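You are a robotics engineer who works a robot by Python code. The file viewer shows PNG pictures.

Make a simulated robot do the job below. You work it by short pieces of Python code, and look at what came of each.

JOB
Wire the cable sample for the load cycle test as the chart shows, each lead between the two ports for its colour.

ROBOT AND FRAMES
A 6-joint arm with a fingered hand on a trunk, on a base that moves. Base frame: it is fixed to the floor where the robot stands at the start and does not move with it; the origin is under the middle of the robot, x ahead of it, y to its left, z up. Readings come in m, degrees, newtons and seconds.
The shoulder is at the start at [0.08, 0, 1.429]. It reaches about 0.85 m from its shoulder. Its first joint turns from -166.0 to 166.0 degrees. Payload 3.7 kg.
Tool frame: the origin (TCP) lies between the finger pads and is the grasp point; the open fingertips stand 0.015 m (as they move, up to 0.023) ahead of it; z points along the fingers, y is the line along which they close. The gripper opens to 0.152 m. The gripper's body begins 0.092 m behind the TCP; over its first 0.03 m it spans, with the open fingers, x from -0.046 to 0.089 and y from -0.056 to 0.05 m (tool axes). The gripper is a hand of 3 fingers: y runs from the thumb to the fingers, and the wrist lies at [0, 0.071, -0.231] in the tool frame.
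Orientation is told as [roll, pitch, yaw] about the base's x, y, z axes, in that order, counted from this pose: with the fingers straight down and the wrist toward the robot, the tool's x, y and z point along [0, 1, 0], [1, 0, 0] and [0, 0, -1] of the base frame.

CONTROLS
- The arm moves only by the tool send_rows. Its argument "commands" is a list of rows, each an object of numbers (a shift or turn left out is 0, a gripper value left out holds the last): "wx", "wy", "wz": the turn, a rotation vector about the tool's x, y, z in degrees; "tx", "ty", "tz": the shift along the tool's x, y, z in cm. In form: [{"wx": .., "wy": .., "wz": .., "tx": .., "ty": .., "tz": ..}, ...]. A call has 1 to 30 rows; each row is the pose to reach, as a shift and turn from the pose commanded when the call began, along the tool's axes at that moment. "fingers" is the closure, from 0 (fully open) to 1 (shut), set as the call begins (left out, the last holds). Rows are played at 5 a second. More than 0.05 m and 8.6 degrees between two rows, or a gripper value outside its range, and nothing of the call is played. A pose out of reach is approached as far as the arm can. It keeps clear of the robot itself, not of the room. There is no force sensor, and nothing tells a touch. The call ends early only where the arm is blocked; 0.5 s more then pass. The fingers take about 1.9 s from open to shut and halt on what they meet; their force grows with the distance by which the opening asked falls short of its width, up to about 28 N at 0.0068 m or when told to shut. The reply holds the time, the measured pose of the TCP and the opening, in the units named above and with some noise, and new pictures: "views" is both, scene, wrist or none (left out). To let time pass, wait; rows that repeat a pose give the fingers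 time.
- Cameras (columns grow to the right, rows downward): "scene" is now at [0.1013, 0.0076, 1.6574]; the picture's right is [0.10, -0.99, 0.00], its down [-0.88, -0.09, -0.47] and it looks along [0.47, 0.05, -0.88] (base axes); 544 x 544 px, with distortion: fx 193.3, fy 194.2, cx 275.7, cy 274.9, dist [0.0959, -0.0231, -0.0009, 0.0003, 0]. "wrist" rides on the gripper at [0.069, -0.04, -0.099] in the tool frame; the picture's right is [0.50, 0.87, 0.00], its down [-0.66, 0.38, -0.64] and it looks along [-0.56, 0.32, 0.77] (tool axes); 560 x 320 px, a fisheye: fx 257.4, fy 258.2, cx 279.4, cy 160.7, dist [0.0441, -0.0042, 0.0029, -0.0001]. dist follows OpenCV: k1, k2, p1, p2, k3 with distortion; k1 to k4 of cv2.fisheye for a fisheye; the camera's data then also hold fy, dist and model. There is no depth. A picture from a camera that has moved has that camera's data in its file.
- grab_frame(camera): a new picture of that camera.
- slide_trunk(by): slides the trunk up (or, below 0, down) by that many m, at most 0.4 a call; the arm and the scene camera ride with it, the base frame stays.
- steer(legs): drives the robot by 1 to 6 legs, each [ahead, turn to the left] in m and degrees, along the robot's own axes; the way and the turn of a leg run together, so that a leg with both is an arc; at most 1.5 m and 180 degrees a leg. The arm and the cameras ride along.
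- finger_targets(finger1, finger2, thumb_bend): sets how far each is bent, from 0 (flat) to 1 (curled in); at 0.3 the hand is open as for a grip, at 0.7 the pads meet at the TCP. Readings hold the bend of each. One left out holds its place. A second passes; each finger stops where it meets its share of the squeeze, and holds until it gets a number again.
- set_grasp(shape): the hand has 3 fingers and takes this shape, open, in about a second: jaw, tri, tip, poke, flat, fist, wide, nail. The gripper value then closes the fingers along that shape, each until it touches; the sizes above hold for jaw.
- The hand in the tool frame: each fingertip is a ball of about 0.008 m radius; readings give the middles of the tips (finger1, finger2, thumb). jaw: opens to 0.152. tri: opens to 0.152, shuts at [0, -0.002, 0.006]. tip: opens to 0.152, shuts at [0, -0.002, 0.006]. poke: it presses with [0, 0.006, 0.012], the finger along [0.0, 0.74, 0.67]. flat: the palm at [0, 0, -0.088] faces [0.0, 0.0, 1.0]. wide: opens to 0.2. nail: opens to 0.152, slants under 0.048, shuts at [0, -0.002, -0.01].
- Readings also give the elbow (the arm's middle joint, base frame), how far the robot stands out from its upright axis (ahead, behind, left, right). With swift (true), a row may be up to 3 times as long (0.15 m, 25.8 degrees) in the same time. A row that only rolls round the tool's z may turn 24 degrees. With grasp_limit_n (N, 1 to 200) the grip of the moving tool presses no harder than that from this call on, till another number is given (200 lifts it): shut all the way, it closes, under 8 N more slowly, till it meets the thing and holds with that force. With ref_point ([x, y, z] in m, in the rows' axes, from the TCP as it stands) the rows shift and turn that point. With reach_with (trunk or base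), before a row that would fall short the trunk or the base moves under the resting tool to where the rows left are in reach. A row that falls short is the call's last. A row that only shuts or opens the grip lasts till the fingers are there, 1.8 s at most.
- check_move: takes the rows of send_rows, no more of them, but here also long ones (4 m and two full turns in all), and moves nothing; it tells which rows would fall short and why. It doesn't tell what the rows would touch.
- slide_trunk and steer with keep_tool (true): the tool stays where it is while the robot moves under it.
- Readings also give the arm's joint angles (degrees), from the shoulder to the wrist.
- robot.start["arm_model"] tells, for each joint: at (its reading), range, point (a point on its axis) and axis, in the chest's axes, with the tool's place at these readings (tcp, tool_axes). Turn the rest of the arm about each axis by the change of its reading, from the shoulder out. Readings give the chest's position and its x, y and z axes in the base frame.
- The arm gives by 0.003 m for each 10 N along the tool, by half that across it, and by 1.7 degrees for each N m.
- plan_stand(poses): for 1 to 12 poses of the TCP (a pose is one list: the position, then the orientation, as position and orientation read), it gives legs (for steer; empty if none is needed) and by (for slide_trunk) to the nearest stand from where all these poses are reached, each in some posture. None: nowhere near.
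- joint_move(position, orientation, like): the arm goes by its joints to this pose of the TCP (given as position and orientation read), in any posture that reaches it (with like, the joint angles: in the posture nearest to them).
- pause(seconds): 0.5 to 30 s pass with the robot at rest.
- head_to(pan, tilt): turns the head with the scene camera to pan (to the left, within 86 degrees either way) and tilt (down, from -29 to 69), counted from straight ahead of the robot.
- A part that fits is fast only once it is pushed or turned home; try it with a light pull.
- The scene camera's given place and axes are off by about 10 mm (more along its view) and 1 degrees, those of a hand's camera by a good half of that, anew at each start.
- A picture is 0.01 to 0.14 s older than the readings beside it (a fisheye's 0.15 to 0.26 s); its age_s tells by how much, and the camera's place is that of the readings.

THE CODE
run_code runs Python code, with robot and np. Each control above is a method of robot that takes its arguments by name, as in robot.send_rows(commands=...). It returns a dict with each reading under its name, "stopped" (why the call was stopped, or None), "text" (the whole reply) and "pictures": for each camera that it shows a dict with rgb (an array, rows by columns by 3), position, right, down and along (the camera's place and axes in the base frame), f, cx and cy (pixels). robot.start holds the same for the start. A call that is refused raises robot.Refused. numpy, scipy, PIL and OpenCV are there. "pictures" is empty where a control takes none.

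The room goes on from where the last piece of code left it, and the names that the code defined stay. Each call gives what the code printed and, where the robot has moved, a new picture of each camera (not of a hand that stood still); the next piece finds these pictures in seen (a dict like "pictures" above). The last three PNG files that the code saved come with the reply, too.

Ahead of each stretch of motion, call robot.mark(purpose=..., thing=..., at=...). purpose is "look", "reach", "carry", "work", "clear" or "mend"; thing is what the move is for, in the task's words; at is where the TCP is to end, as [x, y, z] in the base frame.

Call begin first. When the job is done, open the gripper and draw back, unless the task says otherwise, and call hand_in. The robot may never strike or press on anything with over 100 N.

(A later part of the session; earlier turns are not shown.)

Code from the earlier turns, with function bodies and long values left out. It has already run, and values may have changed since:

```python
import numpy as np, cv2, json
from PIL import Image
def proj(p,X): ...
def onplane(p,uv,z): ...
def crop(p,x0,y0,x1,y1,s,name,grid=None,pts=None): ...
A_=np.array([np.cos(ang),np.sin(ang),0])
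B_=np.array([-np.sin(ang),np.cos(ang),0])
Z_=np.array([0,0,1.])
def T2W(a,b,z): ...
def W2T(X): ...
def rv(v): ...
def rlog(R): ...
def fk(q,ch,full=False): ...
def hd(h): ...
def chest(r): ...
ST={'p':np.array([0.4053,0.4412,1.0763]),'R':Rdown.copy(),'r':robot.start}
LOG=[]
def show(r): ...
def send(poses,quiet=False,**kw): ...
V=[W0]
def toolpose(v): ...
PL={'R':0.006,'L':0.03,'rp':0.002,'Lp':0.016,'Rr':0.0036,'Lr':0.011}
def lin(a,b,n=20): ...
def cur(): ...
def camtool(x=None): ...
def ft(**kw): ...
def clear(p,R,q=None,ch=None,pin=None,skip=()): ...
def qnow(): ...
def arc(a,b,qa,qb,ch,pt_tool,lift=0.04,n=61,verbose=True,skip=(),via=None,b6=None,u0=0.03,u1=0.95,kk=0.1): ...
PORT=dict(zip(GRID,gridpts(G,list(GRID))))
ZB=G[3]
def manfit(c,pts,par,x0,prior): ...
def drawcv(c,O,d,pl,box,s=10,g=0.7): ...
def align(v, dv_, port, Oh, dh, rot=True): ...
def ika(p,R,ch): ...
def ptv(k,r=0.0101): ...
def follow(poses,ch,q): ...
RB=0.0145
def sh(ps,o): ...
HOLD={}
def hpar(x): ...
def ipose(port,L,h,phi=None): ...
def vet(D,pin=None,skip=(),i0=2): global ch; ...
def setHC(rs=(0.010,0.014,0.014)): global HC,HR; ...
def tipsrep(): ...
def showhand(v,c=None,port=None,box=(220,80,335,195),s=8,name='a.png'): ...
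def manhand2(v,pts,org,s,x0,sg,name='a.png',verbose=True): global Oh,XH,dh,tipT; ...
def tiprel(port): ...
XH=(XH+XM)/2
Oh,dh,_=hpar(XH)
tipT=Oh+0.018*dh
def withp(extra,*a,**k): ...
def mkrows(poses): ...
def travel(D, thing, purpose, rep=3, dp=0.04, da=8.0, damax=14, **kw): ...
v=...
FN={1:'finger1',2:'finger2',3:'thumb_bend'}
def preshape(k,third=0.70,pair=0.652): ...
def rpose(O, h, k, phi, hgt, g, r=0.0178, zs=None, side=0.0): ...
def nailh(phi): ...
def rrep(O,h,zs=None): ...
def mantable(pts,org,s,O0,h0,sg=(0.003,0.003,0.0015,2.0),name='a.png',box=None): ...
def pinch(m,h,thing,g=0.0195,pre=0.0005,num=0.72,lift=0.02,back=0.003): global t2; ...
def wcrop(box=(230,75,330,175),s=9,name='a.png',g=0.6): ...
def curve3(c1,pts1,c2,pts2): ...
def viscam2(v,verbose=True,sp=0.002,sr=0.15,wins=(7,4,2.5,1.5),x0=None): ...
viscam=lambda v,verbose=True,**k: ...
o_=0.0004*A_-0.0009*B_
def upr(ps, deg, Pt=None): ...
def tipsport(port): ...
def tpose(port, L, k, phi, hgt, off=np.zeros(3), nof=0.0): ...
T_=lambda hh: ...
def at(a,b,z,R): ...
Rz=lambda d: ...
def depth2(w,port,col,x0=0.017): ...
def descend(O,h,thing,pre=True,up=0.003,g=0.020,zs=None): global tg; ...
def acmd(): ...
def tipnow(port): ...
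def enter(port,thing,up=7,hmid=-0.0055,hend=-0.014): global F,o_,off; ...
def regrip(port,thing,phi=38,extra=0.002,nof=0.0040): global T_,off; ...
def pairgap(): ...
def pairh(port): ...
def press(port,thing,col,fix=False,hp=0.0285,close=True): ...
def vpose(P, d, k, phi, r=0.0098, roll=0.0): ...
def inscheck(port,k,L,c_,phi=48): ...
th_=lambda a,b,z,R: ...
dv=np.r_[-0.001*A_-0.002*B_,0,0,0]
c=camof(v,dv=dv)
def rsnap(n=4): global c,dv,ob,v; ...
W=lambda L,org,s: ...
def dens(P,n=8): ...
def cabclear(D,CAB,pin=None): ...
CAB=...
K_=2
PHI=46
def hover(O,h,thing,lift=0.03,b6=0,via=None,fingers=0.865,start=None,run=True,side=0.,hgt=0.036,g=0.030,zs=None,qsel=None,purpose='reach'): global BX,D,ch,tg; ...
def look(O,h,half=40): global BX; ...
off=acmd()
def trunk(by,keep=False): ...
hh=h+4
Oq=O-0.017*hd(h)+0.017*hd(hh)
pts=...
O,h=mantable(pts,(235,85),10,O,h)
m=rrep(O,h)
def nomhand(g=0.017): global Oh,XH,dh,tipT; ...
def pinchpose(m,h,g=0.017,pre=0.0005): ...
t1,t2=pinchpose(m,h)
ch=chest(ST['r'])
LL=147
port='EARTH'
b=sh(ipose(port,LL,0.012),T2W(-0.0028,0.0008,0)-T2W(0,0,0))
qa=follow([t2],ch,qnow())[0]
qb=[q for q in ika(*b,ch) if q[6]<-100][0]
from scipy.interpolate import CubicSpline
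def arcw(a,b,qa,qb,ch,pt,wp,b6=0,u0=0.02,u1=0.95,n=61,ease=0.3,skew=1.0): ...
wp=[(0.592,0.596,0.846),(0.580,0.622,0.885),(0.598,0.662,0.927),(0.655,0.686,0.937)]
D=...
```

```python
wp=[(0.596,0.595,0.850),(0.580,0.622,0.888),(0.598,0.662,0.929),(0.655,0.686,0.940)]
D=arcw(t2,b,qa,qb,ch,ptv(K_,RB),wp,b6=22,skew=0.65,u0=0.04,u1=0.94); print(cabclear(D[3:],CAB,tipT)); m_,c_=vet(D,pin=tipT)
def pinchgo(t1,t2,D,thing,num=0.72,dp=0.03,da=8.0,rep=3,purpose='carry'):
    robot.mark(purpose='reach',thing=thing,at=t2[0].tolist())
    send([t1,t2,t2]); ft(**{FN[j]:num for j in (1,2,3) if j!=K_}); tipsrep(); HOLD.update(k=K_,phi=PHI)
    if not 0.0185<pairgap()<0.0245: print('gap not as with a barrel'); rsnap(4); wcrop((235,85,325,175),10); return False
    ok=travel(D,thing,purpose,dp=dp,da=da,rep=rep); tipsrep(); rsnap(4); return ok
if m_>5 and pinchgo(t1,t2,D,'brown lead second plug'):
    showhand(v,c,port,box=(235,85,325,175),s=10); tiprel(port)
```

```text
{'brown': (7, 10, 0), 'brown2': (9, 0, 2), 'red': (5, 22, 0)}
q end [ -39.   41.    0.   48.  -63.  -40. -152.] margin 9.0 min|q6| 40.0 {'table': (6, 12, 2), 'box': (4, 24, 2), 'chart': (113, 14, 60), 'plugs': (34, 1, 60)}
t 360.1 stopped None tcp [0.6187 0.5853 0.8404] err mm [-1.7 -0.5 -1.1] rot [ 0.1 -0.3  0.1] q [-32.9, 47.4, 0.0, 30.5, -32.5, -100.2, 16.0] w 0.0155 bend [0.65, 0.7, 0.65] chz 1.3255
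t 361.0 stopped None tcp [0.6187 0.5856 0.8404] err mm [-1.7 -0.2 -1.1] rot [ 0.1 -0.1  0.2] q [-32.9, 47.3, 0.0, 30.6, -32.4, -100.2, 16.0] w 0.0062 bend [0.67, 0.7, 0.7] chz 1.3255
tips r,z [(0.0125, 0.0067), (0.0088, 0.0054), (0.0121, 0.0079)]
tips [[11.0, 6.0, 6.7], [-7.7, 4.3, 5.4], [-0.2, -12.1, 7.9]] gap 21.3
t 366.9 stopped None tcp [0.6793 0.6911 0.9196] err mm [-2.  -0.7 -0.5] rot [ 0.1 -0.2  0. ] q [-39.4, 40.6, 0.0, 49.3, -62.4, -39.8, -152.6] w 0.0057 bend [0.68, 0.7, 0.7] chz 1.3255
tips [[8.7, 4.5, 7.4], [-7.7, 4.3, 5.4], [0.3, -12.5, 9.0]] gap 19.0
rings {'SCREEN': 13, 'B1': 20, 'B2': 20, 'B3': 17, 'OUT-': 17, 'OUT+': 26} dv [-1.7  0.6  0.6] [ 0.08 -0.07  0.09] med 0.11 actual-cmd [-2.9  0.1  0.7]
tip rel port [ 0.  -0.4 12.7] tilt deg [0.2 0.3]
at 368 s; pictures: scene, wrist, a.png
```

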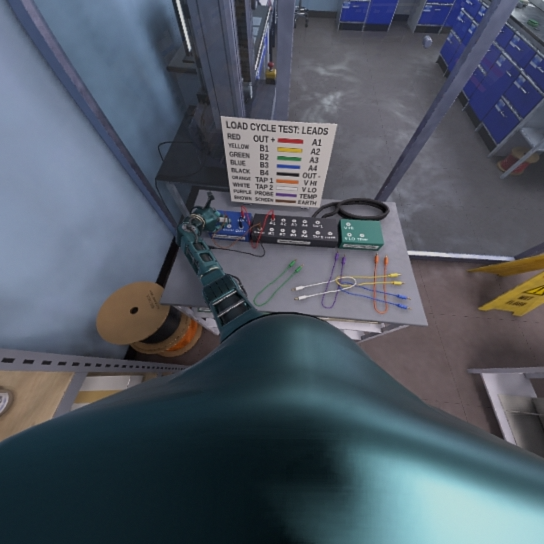

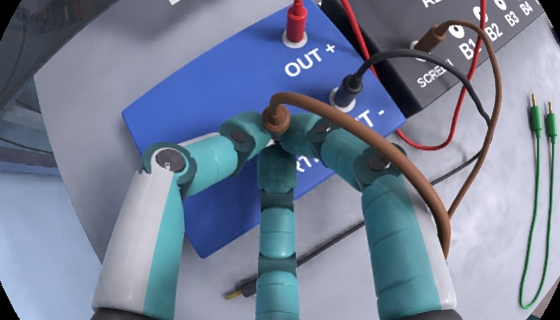

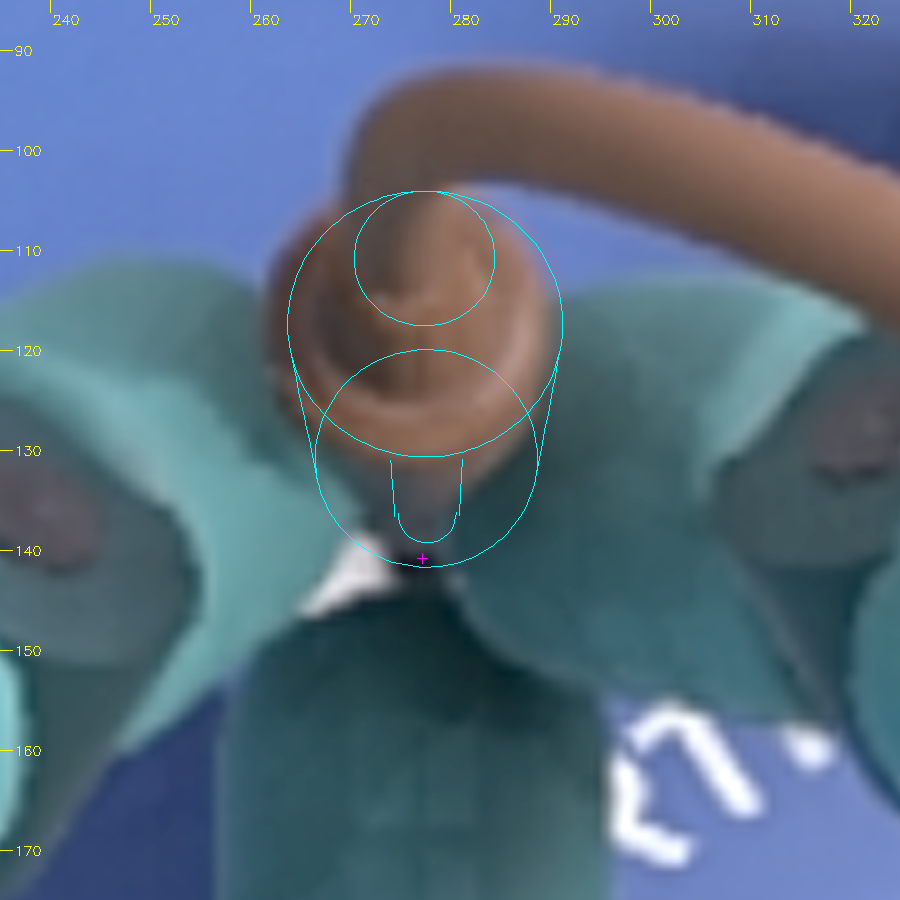

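```python
o=crop(v,255,95,300,150,18,None,5); Image.fromarray((255*np.clip(o/200.,0,1)**0.6).astype(np.uint8)).save('a.png'); print(v['nf'])
```

```text
(5, 4)
at 368 s; pictures: a.png
```

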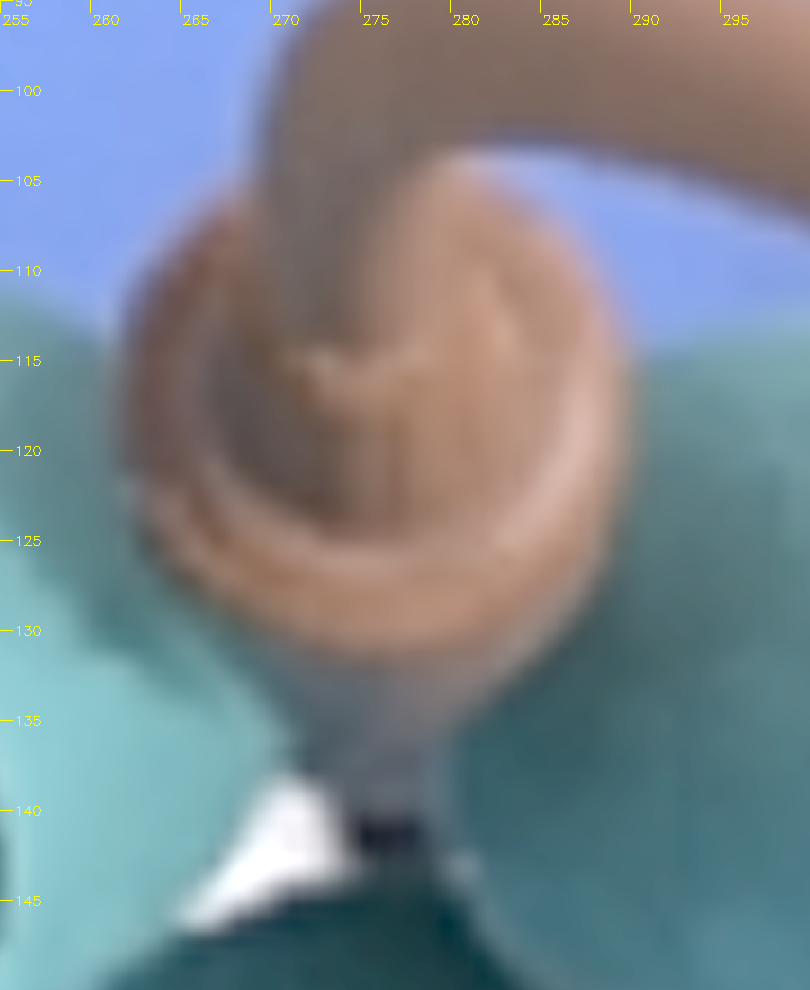

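```python
pts=dict(back=[(112,400),(635,400),(380,660),(175,578),(585,560),(560,225),(175,240)],front=[(300,778),(335,805),(385,817)])
manhand2(v,pts,(255,95),18,(0,-0.005,0.016,0,0),(0.0015,0.0015,0.003,0.003,0.003),name='c.png'); tiprel(port)
F=align(v,dv,port,Oh,dh); setHC([0.0085 if j==K_ else 0.012 for j in (1,2,3)])
for ps in (F(-0.0055),upr(F(-0.0085),3),upr(F(-0.0115),6),upr(F(-0.014),9)): print(clear(*ps))
```

```text
manfit [-0.  -4.2 10.6 -2.6  2.3  1.7] sd [0.3 0.3 1.1 0.6 1.1 0.5] rms 0.15
tip rel port [-0.2 -1.7 18.2] tilt deg [ 1.1 -3.1]
{'table': (53, 8), 'box': (-1, 8), 'chart': (112, 14), 'plugs': (27, 2)}
{'table': (52, 8), 'box': (-2, 8), 'chart': (112, 14), 'plugs': (26, 2)}
{'table': (50, 6), 'box': (-3, 6), 'chart': (111, 14), 'plugs': (25, 2)}
{'table': (49, 6), 'box': (-5, 6), 'chart': (110, 14), 'plugs': (24, 2)}
at 368 s; pictures: c.png
```

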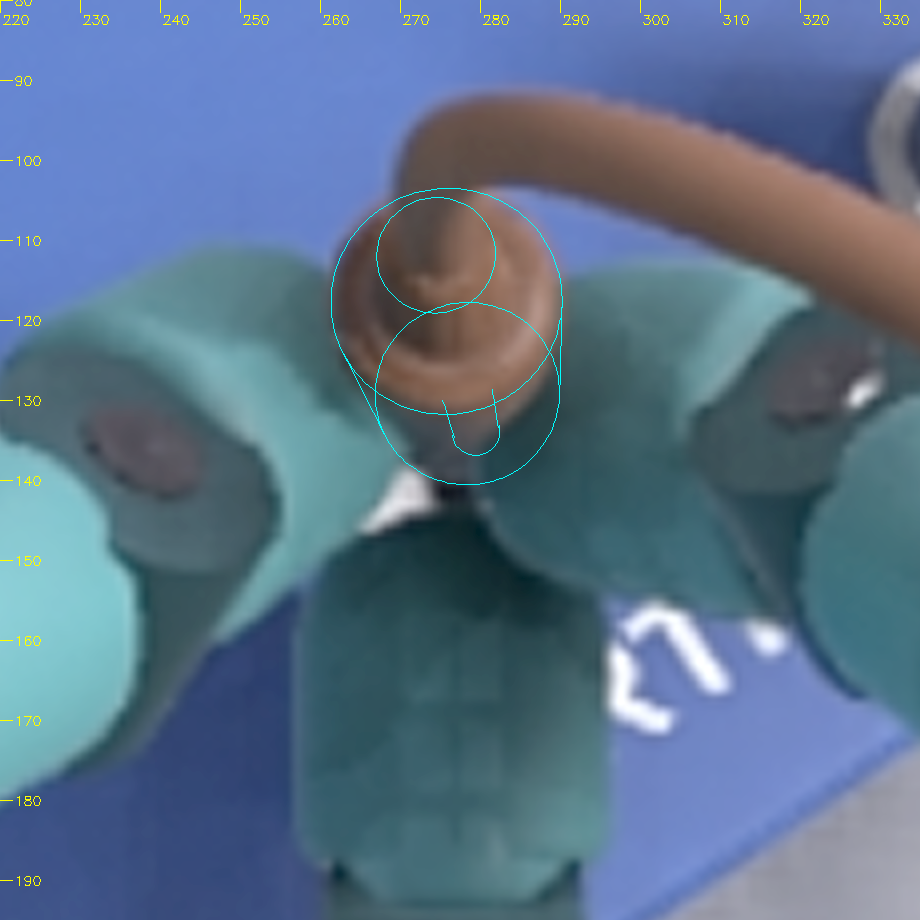

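```python
def enter(port,thing,up=7,hmid=-0.0055,hend=-0.014,up0=0,cmin=1):
    global F,o_,off
    F=align(v,dv,port,Oh,dh); a0=acmd(); h0=tipnow(port)[2]; G_=lambda x,o=np.zeros(3):upr(F(x,o),up0,Pt=tipT) if up0 else F(x,o)
    m_,c_=vet([G_(0.006),G_(0.002),G_(hmid),upr(G_(hend+0.003),up)],i0=0)
    if m_<1: return False
    robot.mark(purpose='carry',thing=thing,at=F(hend+0.003)[0].tolist())
    hs=([h0*0.7] if h0>0.015 else [])+[min(h0,0.008),0.004,0.001,-0.0025,hmid,hmid,hmid]
    send([G_(x_) for x_ in hs]); tipsrep(); rsnap(3); tiprel(port); t=tipnow(port); lag=(acmd()-a0)[2]; print('lag',round(lag*1000,1))
    showhand(v,c,port,box=(235,85,325,175),s=10,name='b.png')
    if t[2]>-0.0022 or np.hypot(*t[:2])>0.0028: print('not sure it is in'); return False
    o_=-0.7*np.r_[t[:2],0]; off=acmd(); D=[upr(G_(hmid+(hend-hmid)*f,o_),up*f) for f in (1/3,2/3,1)]
    send(D+[D[-1]]*2); tipsrep(); rsnap(4); tiprel(port); tipsport(port); print('lag',round((acmd()-a0)[2]*1000,1))
    Image.fromarray(drawcv(c,PORT[port]+0.007*Z_,-Z_,PL,np.array([235,85,325,175]),10)).save('a.png'); return True
XH[2]=0.0115; Oh,dh,_=hpar(XH); tipT=Oh+PL['Lp']*dh
enter(port,'brown lead second plug',up=9,hmid=-0.0055,hend=-0.012,up0=3)
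```

```text
q end [ -35.   44.    0.   48.  -40.  -39. -163.] margin 8.9 min|q6| 37.0 {'table': (56, 6, 3), 'box': (2, 6, 3), 'chart': (107, 16, 3), 'plugs': (22, 2, 3)}
t 369.4 stopped None tcp [0.6839 0.6913 0.9045] err mm [0.5 0.4 5.5] rot [-0.1 -0.7  0.1] q [-37.6, 41.4, 0.0, 47.2, -57.2, -37.4, -152.1] w 0.005 bend [0.69, 0.7, 0.7] chz 1.3252
tips [[8.7, 4.5, 7.4], [-7.7, 4.3, 5.4], [-0.4, -11.6, 7.5]] gap 18.5
rings {'SCREEN': 15, 'B1': 19, 'B2': 3, 'OUT-': 27, 'OUT+': 26} dv [0.3 0.  0.9] [ 0.03 -0.04  0.06] med 0.12 actual-cmd [-2.2  0.4  6.7]
tip rel port [1.  0.1 0.6] tilt deg [-2.2  1.3]
lag 6.0
not sure it is in
at 370 s; pictures: scene, wrist, b.png
```

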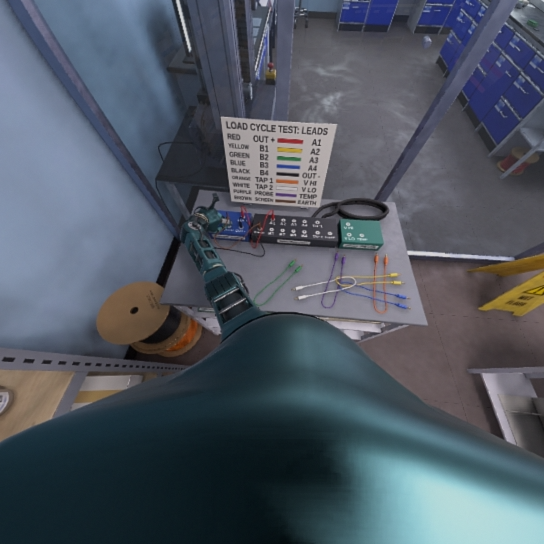

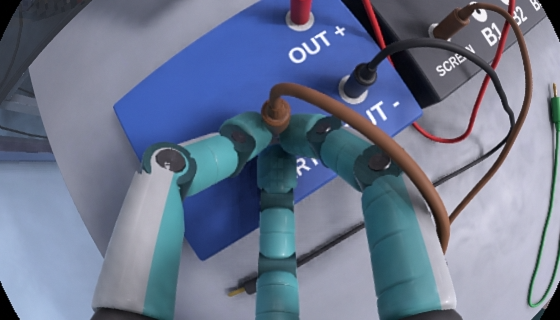

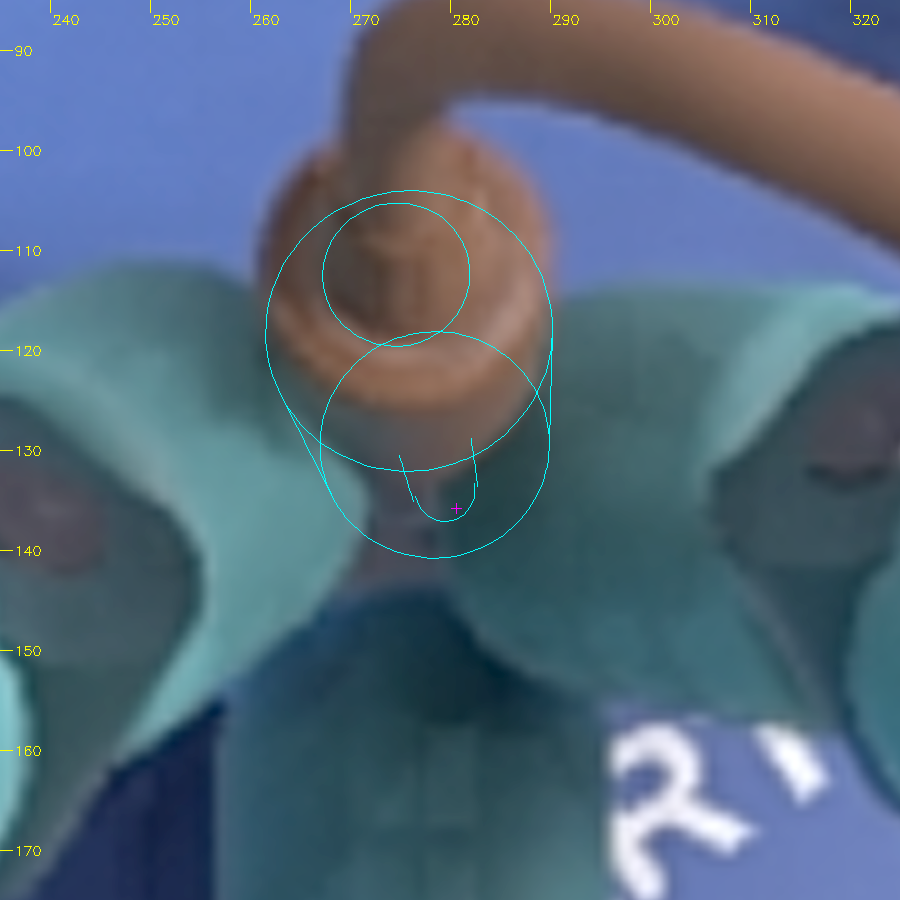

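```python
o=crop(v,255,90,300,150,16,None,5); o2=crop(V[-2],255,90,300,150,16,None,5)
Image.fromarray((255*np.clip(np.hstack([o2,o])/190.,0,1)**0.7).astype(np.uint8)).save('a.png'); print(v['nf'])
```

```text
(3, 3)
at 370 s; pictures: a.png
```

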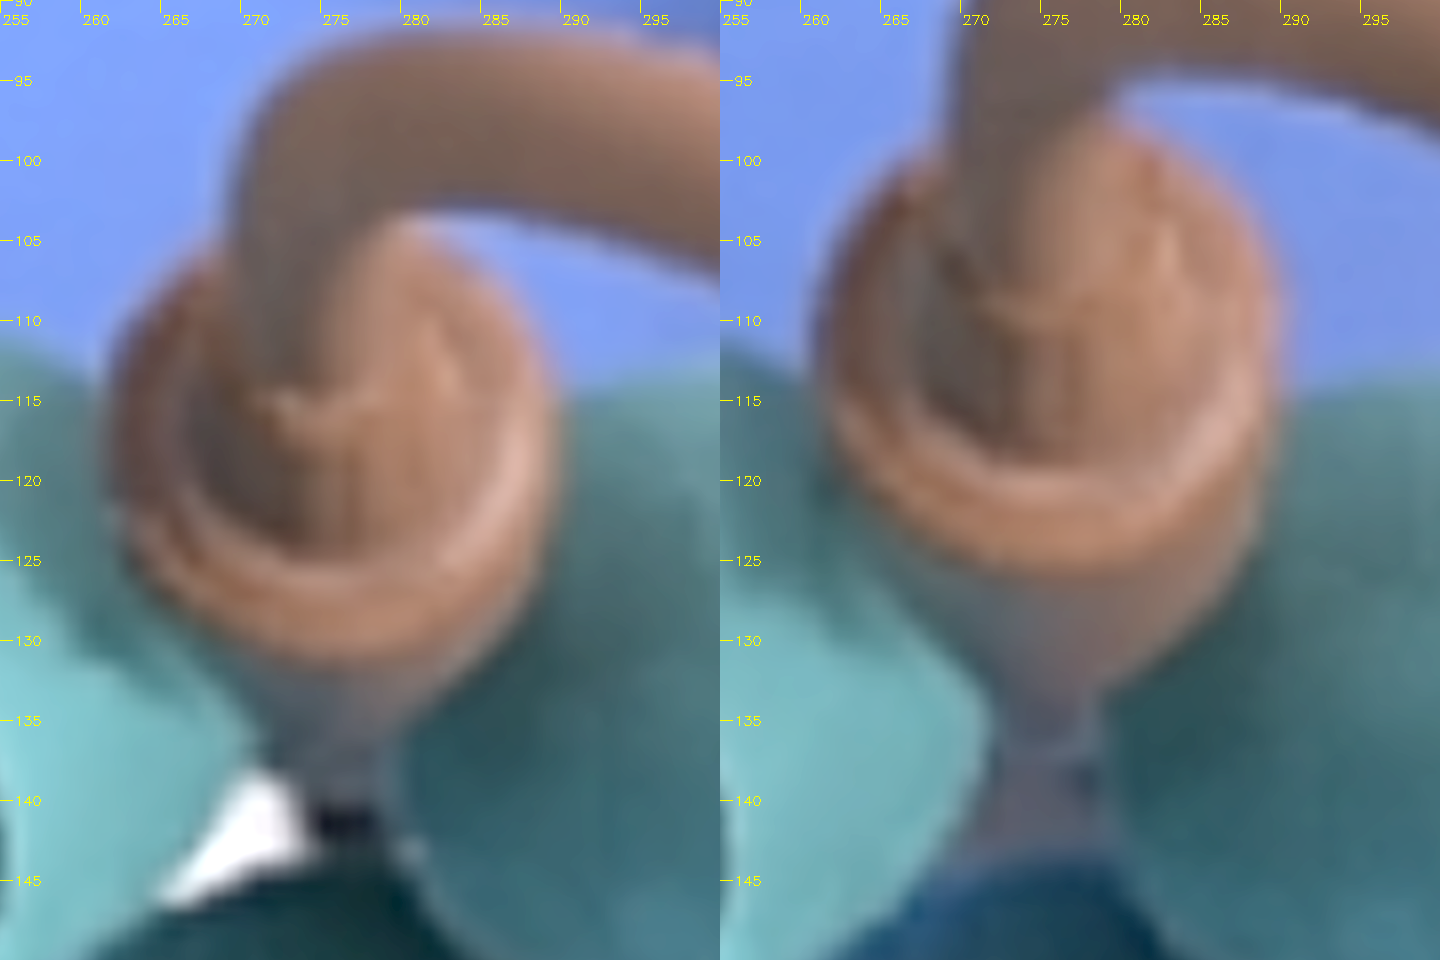

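```python
def manhand3(v,pts,org,s,x0,sg,gapx=None,name='a.png',sgx=0.35):
    # as manhand2; gapx: picture column of the middle of the V between the two fingers (axial view)
    global Oh,dh,XH,tipT
    ct=camtool(); ct['rgb']=v['rgb']; P={k:[(org[0]+q[0]/s,org[1]+q[1]/s) for q in pts[k]] for k in pts}; x0=np.array(x0,float); sg=np.array(sg,float)
    def pri(x):
        O_,d_,_=hpar(x); r=(x-x0)/sg
        return r if gapx is None else np.r_[r,(proj(ct,O_-x[2]*d_)[0][0]-gapx)/sgx]
    XH=manfit(ct,P,hpar,x0,pri); Oh,dh,_=hpar(XH); tipT=Oh+PL['Lp']*dh
    if name: Image.fromarray(drawcv(ct,Oh,dh,PL,np.array([235,85,325,175]),10)).save(name)
pts=dict(back=[(90,335),(560,335),(335,572),(150,490),(520,475),(490,165),(150,180)],front=[(300,750),(350,752)])
manhand3(v,pts,(255,90),16,(0,-0.006,0.011,0,0),(0.0015,0.002,0.002,0.003,0.002),gapx=275.7); tiprel(port); showhand(v,c,port,box=(235,85,325,175),s=10)
```

```text
manfit [-0.9 -5.8  7.6 -1.2 -0.1] sd [0.2 0.2 0.9 0.4 0.5] rms 0.22
tip rel port [3.  1.2 4.4] tilt deg [-2.   4.1]
at 370 s; pictures: a.png
```

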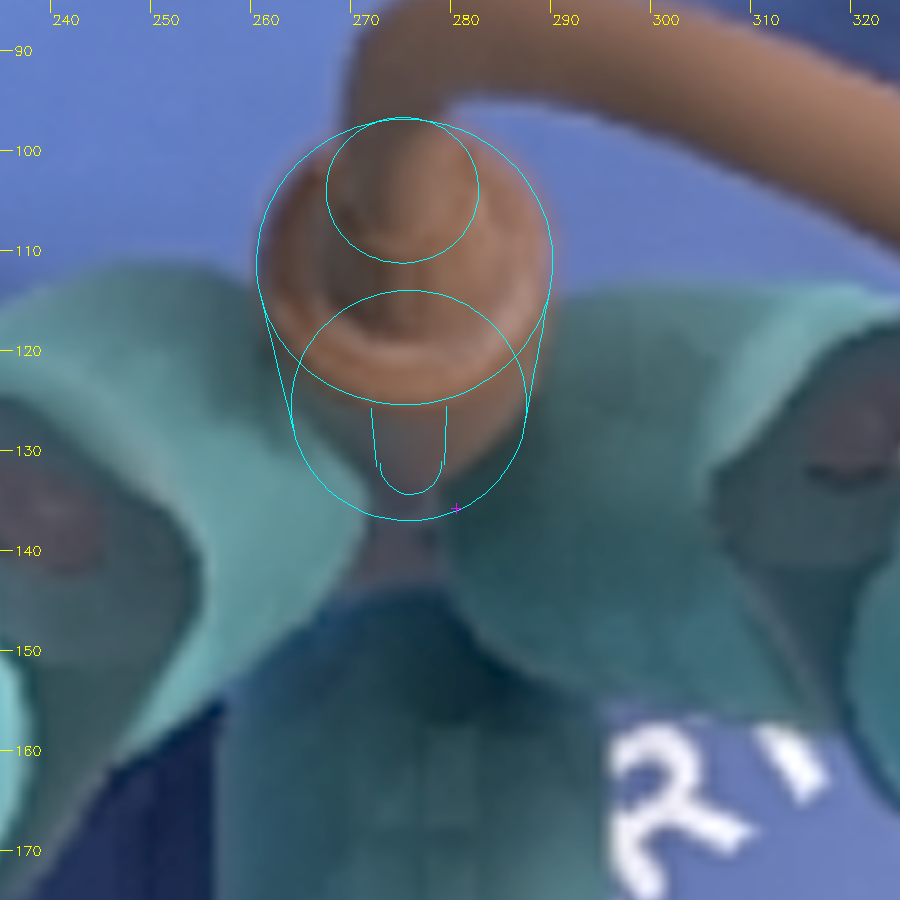

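```python
p,R=toolpose(v); print(clear(p+dv[:3],rv(dv[3:])@R))
manhand3(v,pts,(255,90),16,(0,-0.006,0.0105,0,0),(0.0015,0.002,0.0003,0.003,0.002),gapx=275.7,name=None); tiprel(port)
vu=V[-2]; _,dvu,_=viscam(vu,False); F=align(vu,dvu,port,Oh,dh); a0=toolpose(vu)[0]+dvu[:3]-vu['cmd'][0]
G_=lambda x,o=np.zeros(3):upr(F(x,o),3,Pt=tipT)
p_,R_=cur(); print(W2T(G_(0.004)[0]-p_)*1000,np.degrees(W2T(rlog(G_(0.004)[1]@R_.T))))
robot.mark(purpose='mend',thing='brown lead second plug',at=G_(-0.003)[0].tolist())
send([(p_+0.008*Z_,R_),G_(0.0045),G_(0.004),G_(0.002),G_(0.0),G_(-0.003),G_(-0.003),G_(-0.003)]); tipsrep(); rsnap(3); tiprel(port); print('lag',round((acmd()-a0)[2]*1000,1))
showhand(v,c,port,box=(235,85,325,175),s=10,name='b.png')
```

```text
{'table': (62, 8), 'box': (9, 8), 'chart': (113, 14), 'plugs': (27, 2)}
manfit [-0.9 -6.4 10.2 -0.8 -0. ] sd [0.2 0.1 0.3 0.4 0.6] rms 0.48
tip rel port [3.2 1.1 1.8] tilt deg [-2.4  4.3]
[-2.3489  0.5922  7.8259] [-2.9514 -0.2605  0.0217]
t 371.3 stopped None tcp [0.679  0.6908 0.8992] err mm [-2.1 -0.7 -0.6] rot [-0.1 -0.1  0.1] q [-38.4, 42.3, 0.0, 44.2, -60.1, -38.2, -151.0] w 0.0048 bend [0.68, 0.7, 0.7] chz 1.3252
tips [[8.7, 4.5, 7.4], [-7.7, 4.3, 5.4], [-0.4, -11.6, 7.5]] gap 18.5
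rings {'SCREEN': 21, 'B1': 20, 'OUT-': 25, 'OUT+': 25} dv [-0.1  1.7  0.6] [ 0.07 -0.09  0.05] med 0.11 actual-cmd [-2.9  0.2  0.9]
tip rel port [ 0.  -0.1 -2.8] tilt deg [-2.6  1.5]
lag 0.2
at 371 s; pictures: scene, wrist, b.png
```

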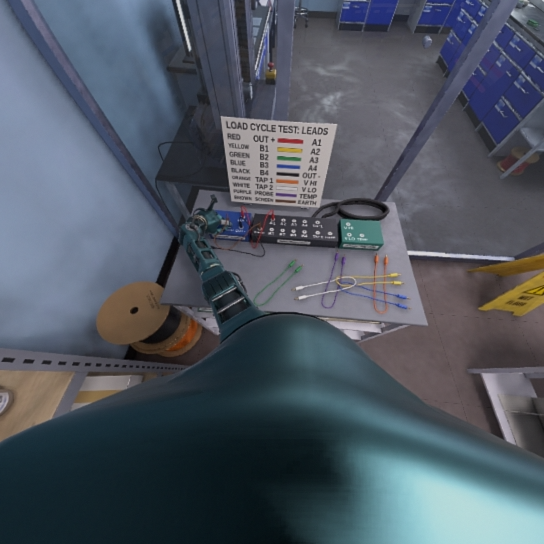

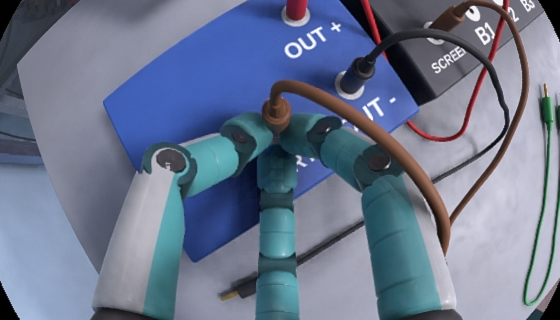

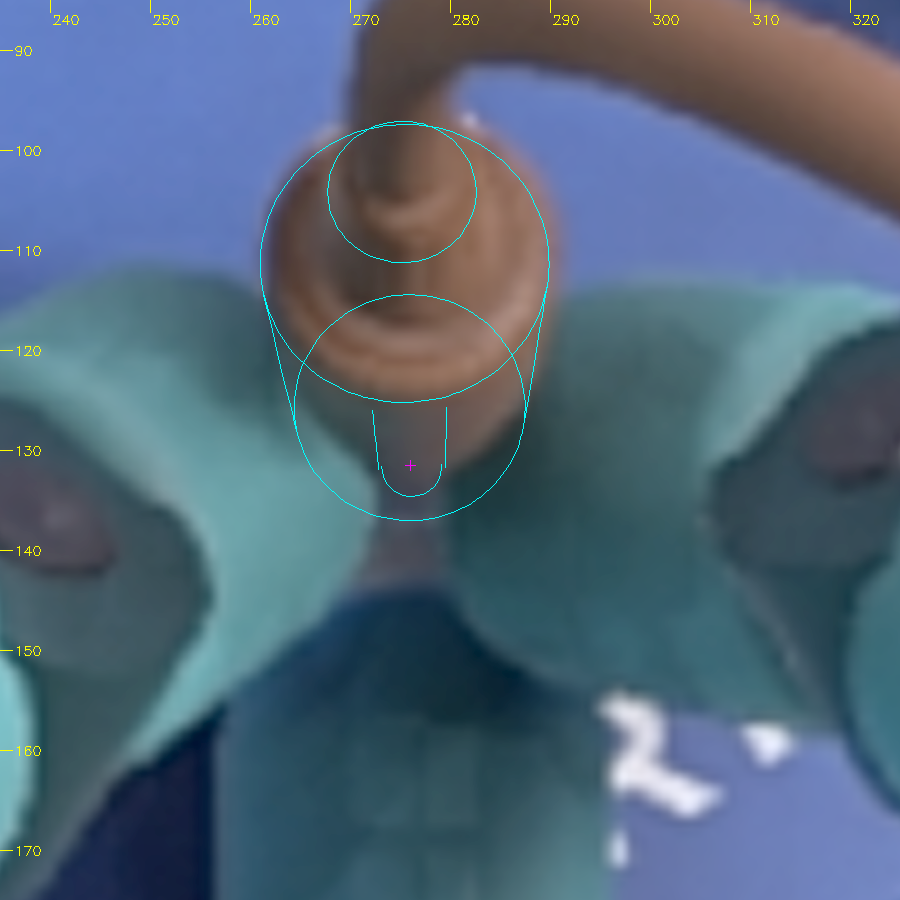

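```python
D=[upr(G_(x),u) for x,u in ((-0.0055,2.5),(-0.008,5),(-0.0105,7.5),(-0.012,9))]; m_,c_=vet(D,i0=0)
robot.mark(purpose='carry',thing='brown lead second plug',at=D[-1][0].tolist())
if m_>2:
    send(D+[D[-1]]*2); tipsrep(); rsnap(4); tiprel(port); tipsport(port); print('lag',round((acmd()-a0)[2]*1000,1))
    Image.fromarray(drawcv(c,PORT[port]+0.007*Z_,-Z_,PL,np.array([235,85,325,175]),10)).save('a.png')
```

```text
q end [ -36.   45.    0.   45.  -44.  -39. -161.] margin 11.0 min|q6| 38.0 {'table': (51, 6, 3), 'box': (-2, 6, 3), 'chart': (110, 16, 3), 'plugs': (24, 2, 3)}
t 372.7 stopped None tcp [0.6799 0.6905 0.896 ] err mm [-1.7 -0.7  2.2] rot [ 0.1 -0.4  0. ] q [-35.8, 44.1, 0.0, 45.8, -43.6, -39.7, -161.6] w 0.0046 bend [0.68, 0.7, 0.7] chz 1.3258
tips [[8.7, 4.5, 7.4], [-7.7, 4.3, 5.4], [-0.4, -11.6, 7.5]] gap 18.5
rings {'SCREEN': 26, 'B1': 11, 'OUT-': 27, 'OUT+': 13} dv [-0.6  0.   1.1] [ 0.01  0.   -0.  ] med 0.11 actual-cmd [-2.1  0.3  5.3]
tip rel port [-2.7  2.5 -6.8] tilt deg [-9.8  6.3]
tip centres rel port [[-11.5, -2.7, 22.9], [-17.8, 11.3, 16.8], [-1.3, 12.7, 22.9]] pair mid [-6.4  5.  22.9]
lag 4.6
at 373 s; pictures: scene, wrist, a.png
```

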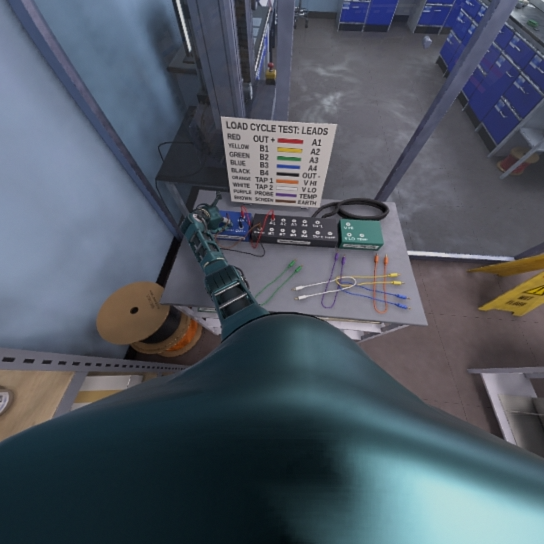

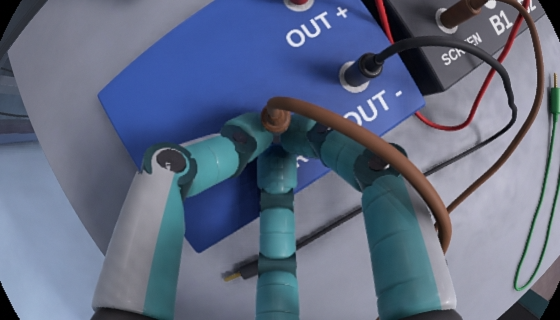

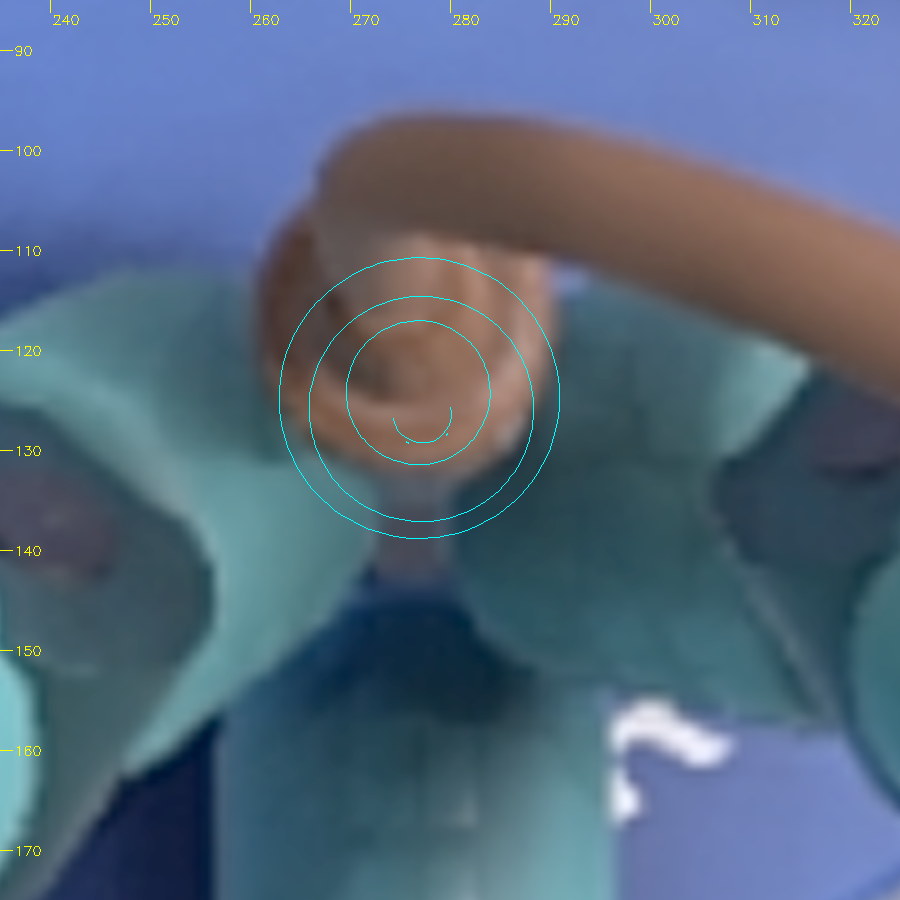

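```python
p_,R_=cur(); n_=hd(LL); t_=(p_+0.0022*n_,R_)
robot.mark(purpose='work',thing='brown lead second plug',at=t_[0].tolist())
send([t_]*4); tipsrep(); rsnap(4); tiprel(port); tipsport(port); print('lag',round((acmd()-a0)[2]*1000,1))
Image.fromarray(drawcv(c,PORT[port]+0.007*Z_,-Z_,PL,np.array([235,85,325,175]),10)).save('a.png')
```

```text
t 373.6 stopped None tcp [0.6792 0.691  0.8949] err mm [-0.5 -1.5  1.1] rot [ 0.2 -0.3  0. ] q [-35.9, 43.8, 0.0, 46.0, -43.7, -39.8, -161.5] w 0.0043 bend [0.68, 0.7, 0.7] chz 1.3235
tips [[10.5, 4.9, 7.3], [-7.7, 4.3, 5.4], [-0.4, -11.6, 7.5]] gap 19.8
rings {'SCREEN': 27, 'B1': 9, 'OUT-': 28, 'OUT+': 10} dv [-0.   1.5  0.7] [0.   0.   0.08] med 0.13 actual-cmd [-1.  -0.4  3.4]
tip rel port [-3.5  2.8 -8.7] tilt deg [-9.9  6.2]
tip centres rel port [[-12.1, -3.9, 21.8], [-18.6, 11.7, 14.9], [-2.1, 13.1, 21.0]] pair mid [-7.1  4.6 21.4]
lag 2.7
at 374 s; pictures: scene, wrist, a.png
```

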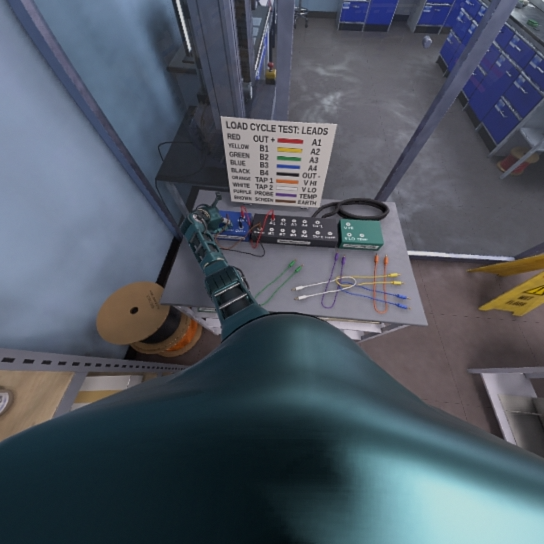

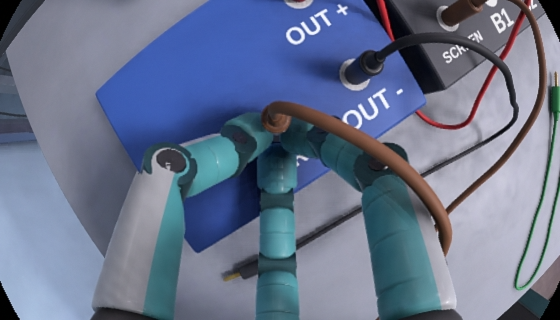

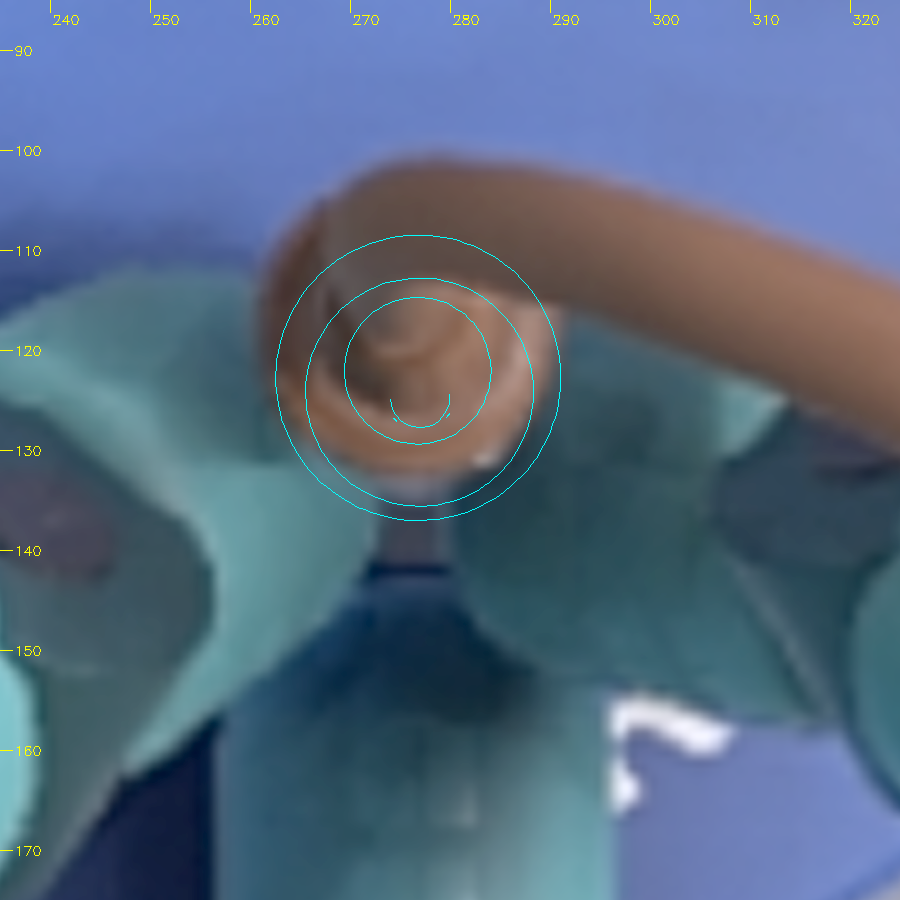

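```python
def regrip(port,thing,phi=38,extra=0.002,nof=0.0040,off0=None):
    global T_,off
    off=acmd() if off0 is None else off0.copy(); off[2]=0.0003
    T_=lambda hh,o=np.zeros(3):tpose(port,LL,K_,phi,hh,off+o,nof=nof)
    setHC((0.018,0.018,0.018)); p_,R_=cur(); m1=lin(cur(),T_(0.048),4)[1]; m1=(m1[0]+0.002*Z_,m1[1]); m_,c_=vet([m1,T_(0.048),T_(0.036)],i0=0)
    if m_<1: return False
    if extra: send([(p_-extra*Z_,R_)]*2,quiet=True)
    robot.mark(purpose='reach',thing='top of '+thing,at=T_(0.048)[0].tolist())
    send([(p_,R_),m1,T_(0.043),T_(0.048),T_(0.048),T_(0.048)],fingers=0.865); rsnap(4); tipsport(port)
    e=acmd()-off; e[2]=0; print('offset error',(W2T(e)*1000).round(1)); off=off+e
    u=proj(c,PORT[port]+0.03*Z_)[0].round().astype(int); Image.fromarray(drawcv(c,PORT[port]+0.007*Z_,-Z_,PL,np.array([u[0]-45,u[1]-50,u[0]+45,u[1]+40]),8)).save('b.png'); return np.linalg.norm(e)
regrip(port,'brown lead second plug',extra=0,off0=a0)
```

```text
q end [ -37.   43.    0.   48.  -49.  -40. -160.] margin 8.5 min|q6| 40.0 {'table': (57, 6, 0), 'box': (4, 6, 0), 'chart': (102, 14, 1), 'plugs': (21, 2, 2)}
t 375.1 stopped None tcp [0.6856 0.6882 0.9207] err mm [-0.8 -1.  -2.4] rot [0.  0.3 0.1] q [-36.6, 42.7, 0.0, 51.5, -46.1, -42.0, -163.7] w 0.0208 bend [0.65, 0.65, 0.64] chz 1.3258
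rings {'SCREEN': 26, 'B1': 28, 'B2': 8, 'OUT-': 20, 'EARTH': 23, 'OUT+': 25} dv [-0.7  0.4  0.7] [ 0.01 -0.02  0.09] med 0.12 actual-cmd [-2.3 -0.1  0.3]
tip centres rel port [[-8.9, -13.0, 50.4], [-19.3, 12.9, 34.4], [9.3, 14.5, 50.9]] pair mid [ 0.2  0.7 50.6]
offset error [ 0.6 -0.2  0. ]
at 375 s; pictures: scene, wrist, b.png
```

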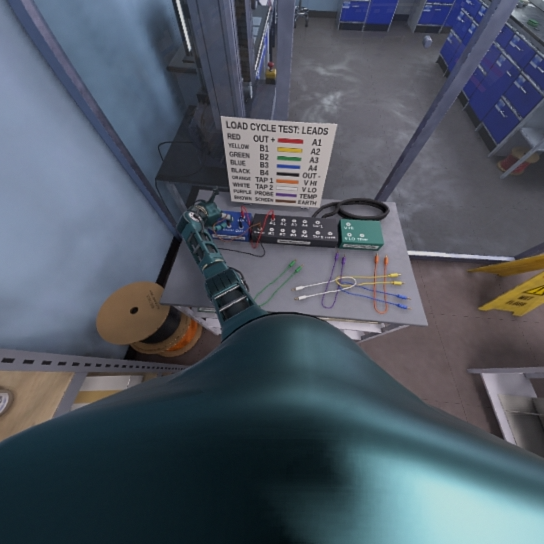

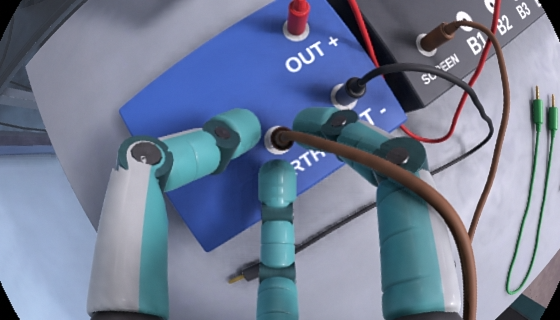

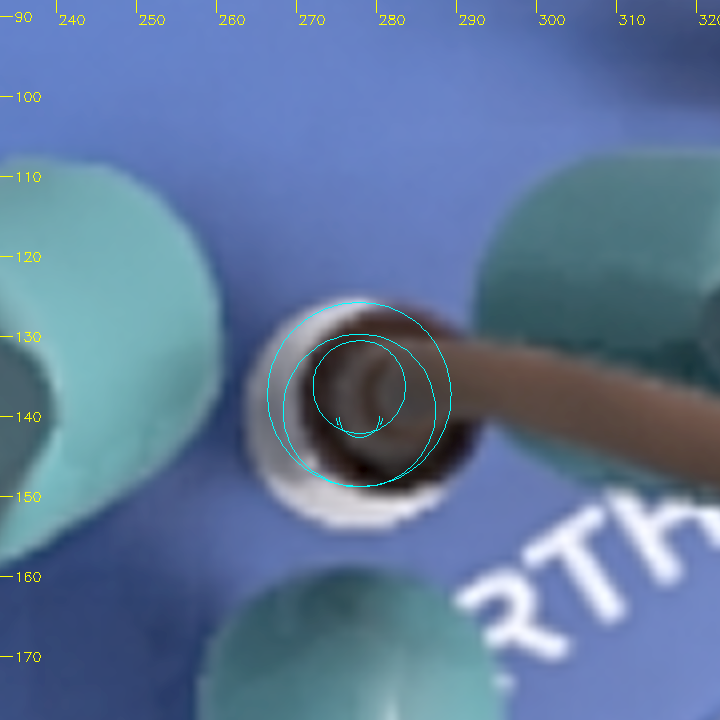

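```python
press(port,'brown lead second plug','brown')
```

```text
t 376.7 stopped None tcp [0.6847 0.6884 0.9224] err mm [-1.7 -0.8 -0.7] rot [ 0.  -0.1  0.1] q [-36.6, 42.6, 0.0, 51.5, -46.4, -41.9, -163.5] w 0.0018 bend [0.68, 0.65, 0.7] chz 1.3257
tips r,z [(0.0128, 0.0075), (0.0189, 0.0056), (0.0078, 0.0054)]
tips [[10.7, 7.1, 7.5], [-16.5, 9.3, 5.6], [0.5, -7.8, 5.4]] gap 18.2
t 378.4 stopped None tcp [0.687  0.6883 0.9172] err mm [ 1.2 -1.2 13.6] rot [-0.2 -1.3  0.4] q [-36.8, 43.4, 0.0, 47.7, -50.4, -39.3, -159.4] w 0.0025 bend [0.67, 0.65, 0.69] chz 1.3258
tips [[11.1, 6.1, 7.4], [-16.5, 9.3, 5.6], [-0.6, -5.6, 4.1]] gap 16.9
rings {'SCREEN': 26, 'B1': 29, 'B2': 11, 'OUT-': 25, 'EARTH': 3, 'OUT+': 25} dv [-0.9 -0.6  1. ] [ 0.06 -0.05 -0.08] med 0.11 actual-cmd [ 0.9  0.6 15.4]
tip centres rel port [[-4.6, -7.0, 44.4], [-16.3, 13.7, 29.8], [-0.6, 9.4, 44.3]] pair mid [-2.6  1.2 44.4]
height not as at home 0.04435308425830875
at 381 s; pictures: scene, wrist, a.png
```

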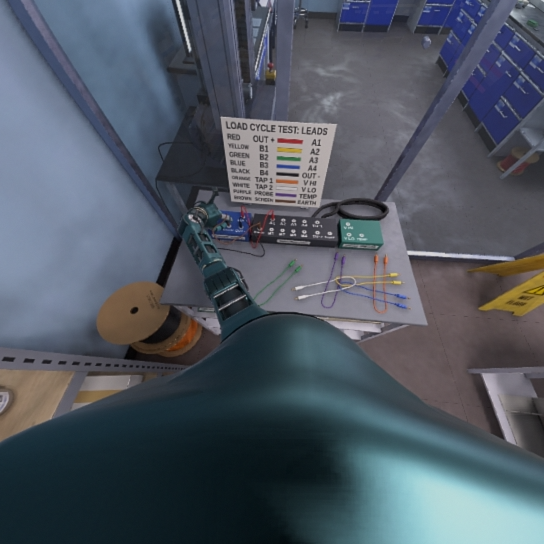

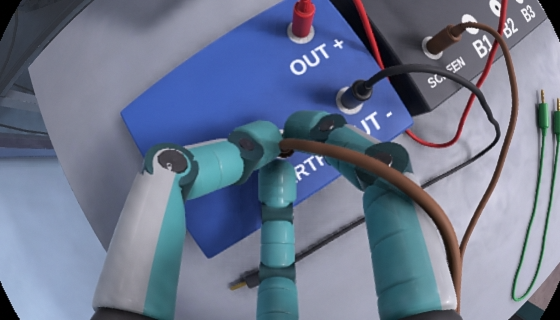

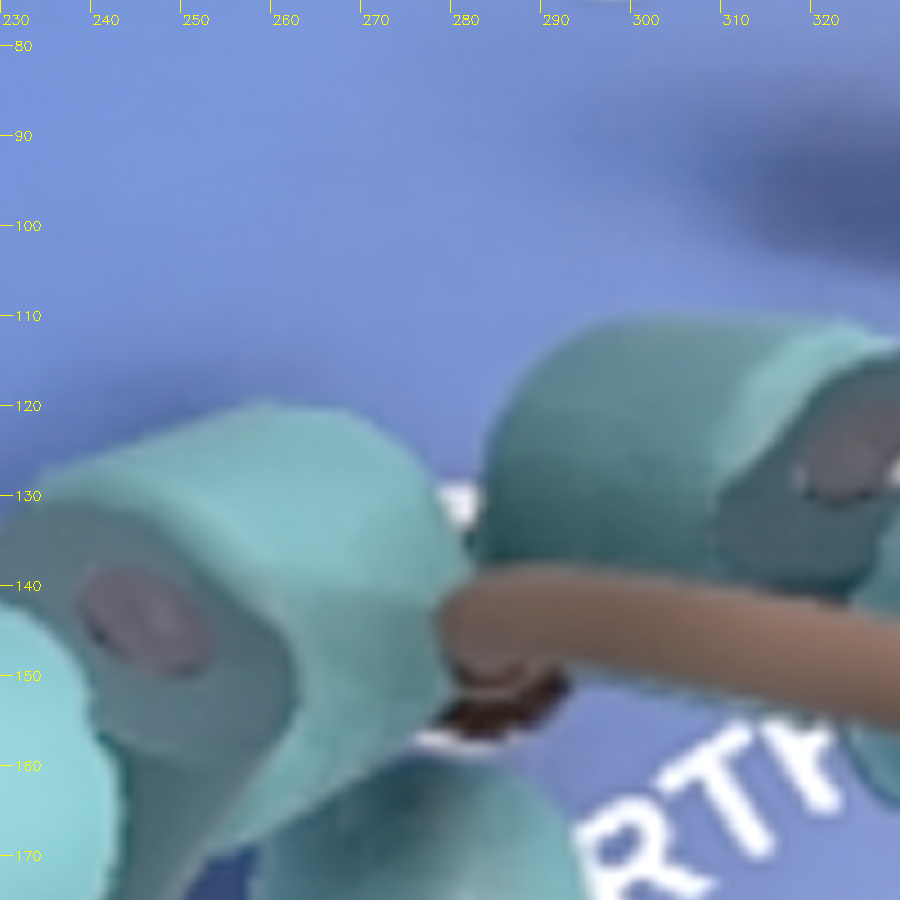

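```python
ax=proj(c,np.array([PORT[port]+z*Z_ for z in (0,0.008,0.0365,0.0465)])); print(ax)
X=onplane(c,np.array([[282.7,145.3]]),ZB+0.0365)[0]; print('top rel axis',(W2T(X-PORT[port])*1000).round(1))
X2=onplane(c,np.array([[284,145.3]]),ZB+0.0465)[0]; print('relief rel axis',(W2T(X2-PORT[port])*1000).round(1))
Image.fromarray(drawcv(c,PORT[port]+0.008*Z_,-Z_,PL,np.array([255,115,310,170]),16)).save('a.png')
```

```text
[[282.0057 143.7486]
 [282.0761 143.172 ]
 [282.3951 140.5587]
 [282.5418 139.3572]]
top rel axis [-2.2  1.2 36.5]
relief rel axis [-2.8  0.9 46.5]
at 381 s; pictures: a.png
```

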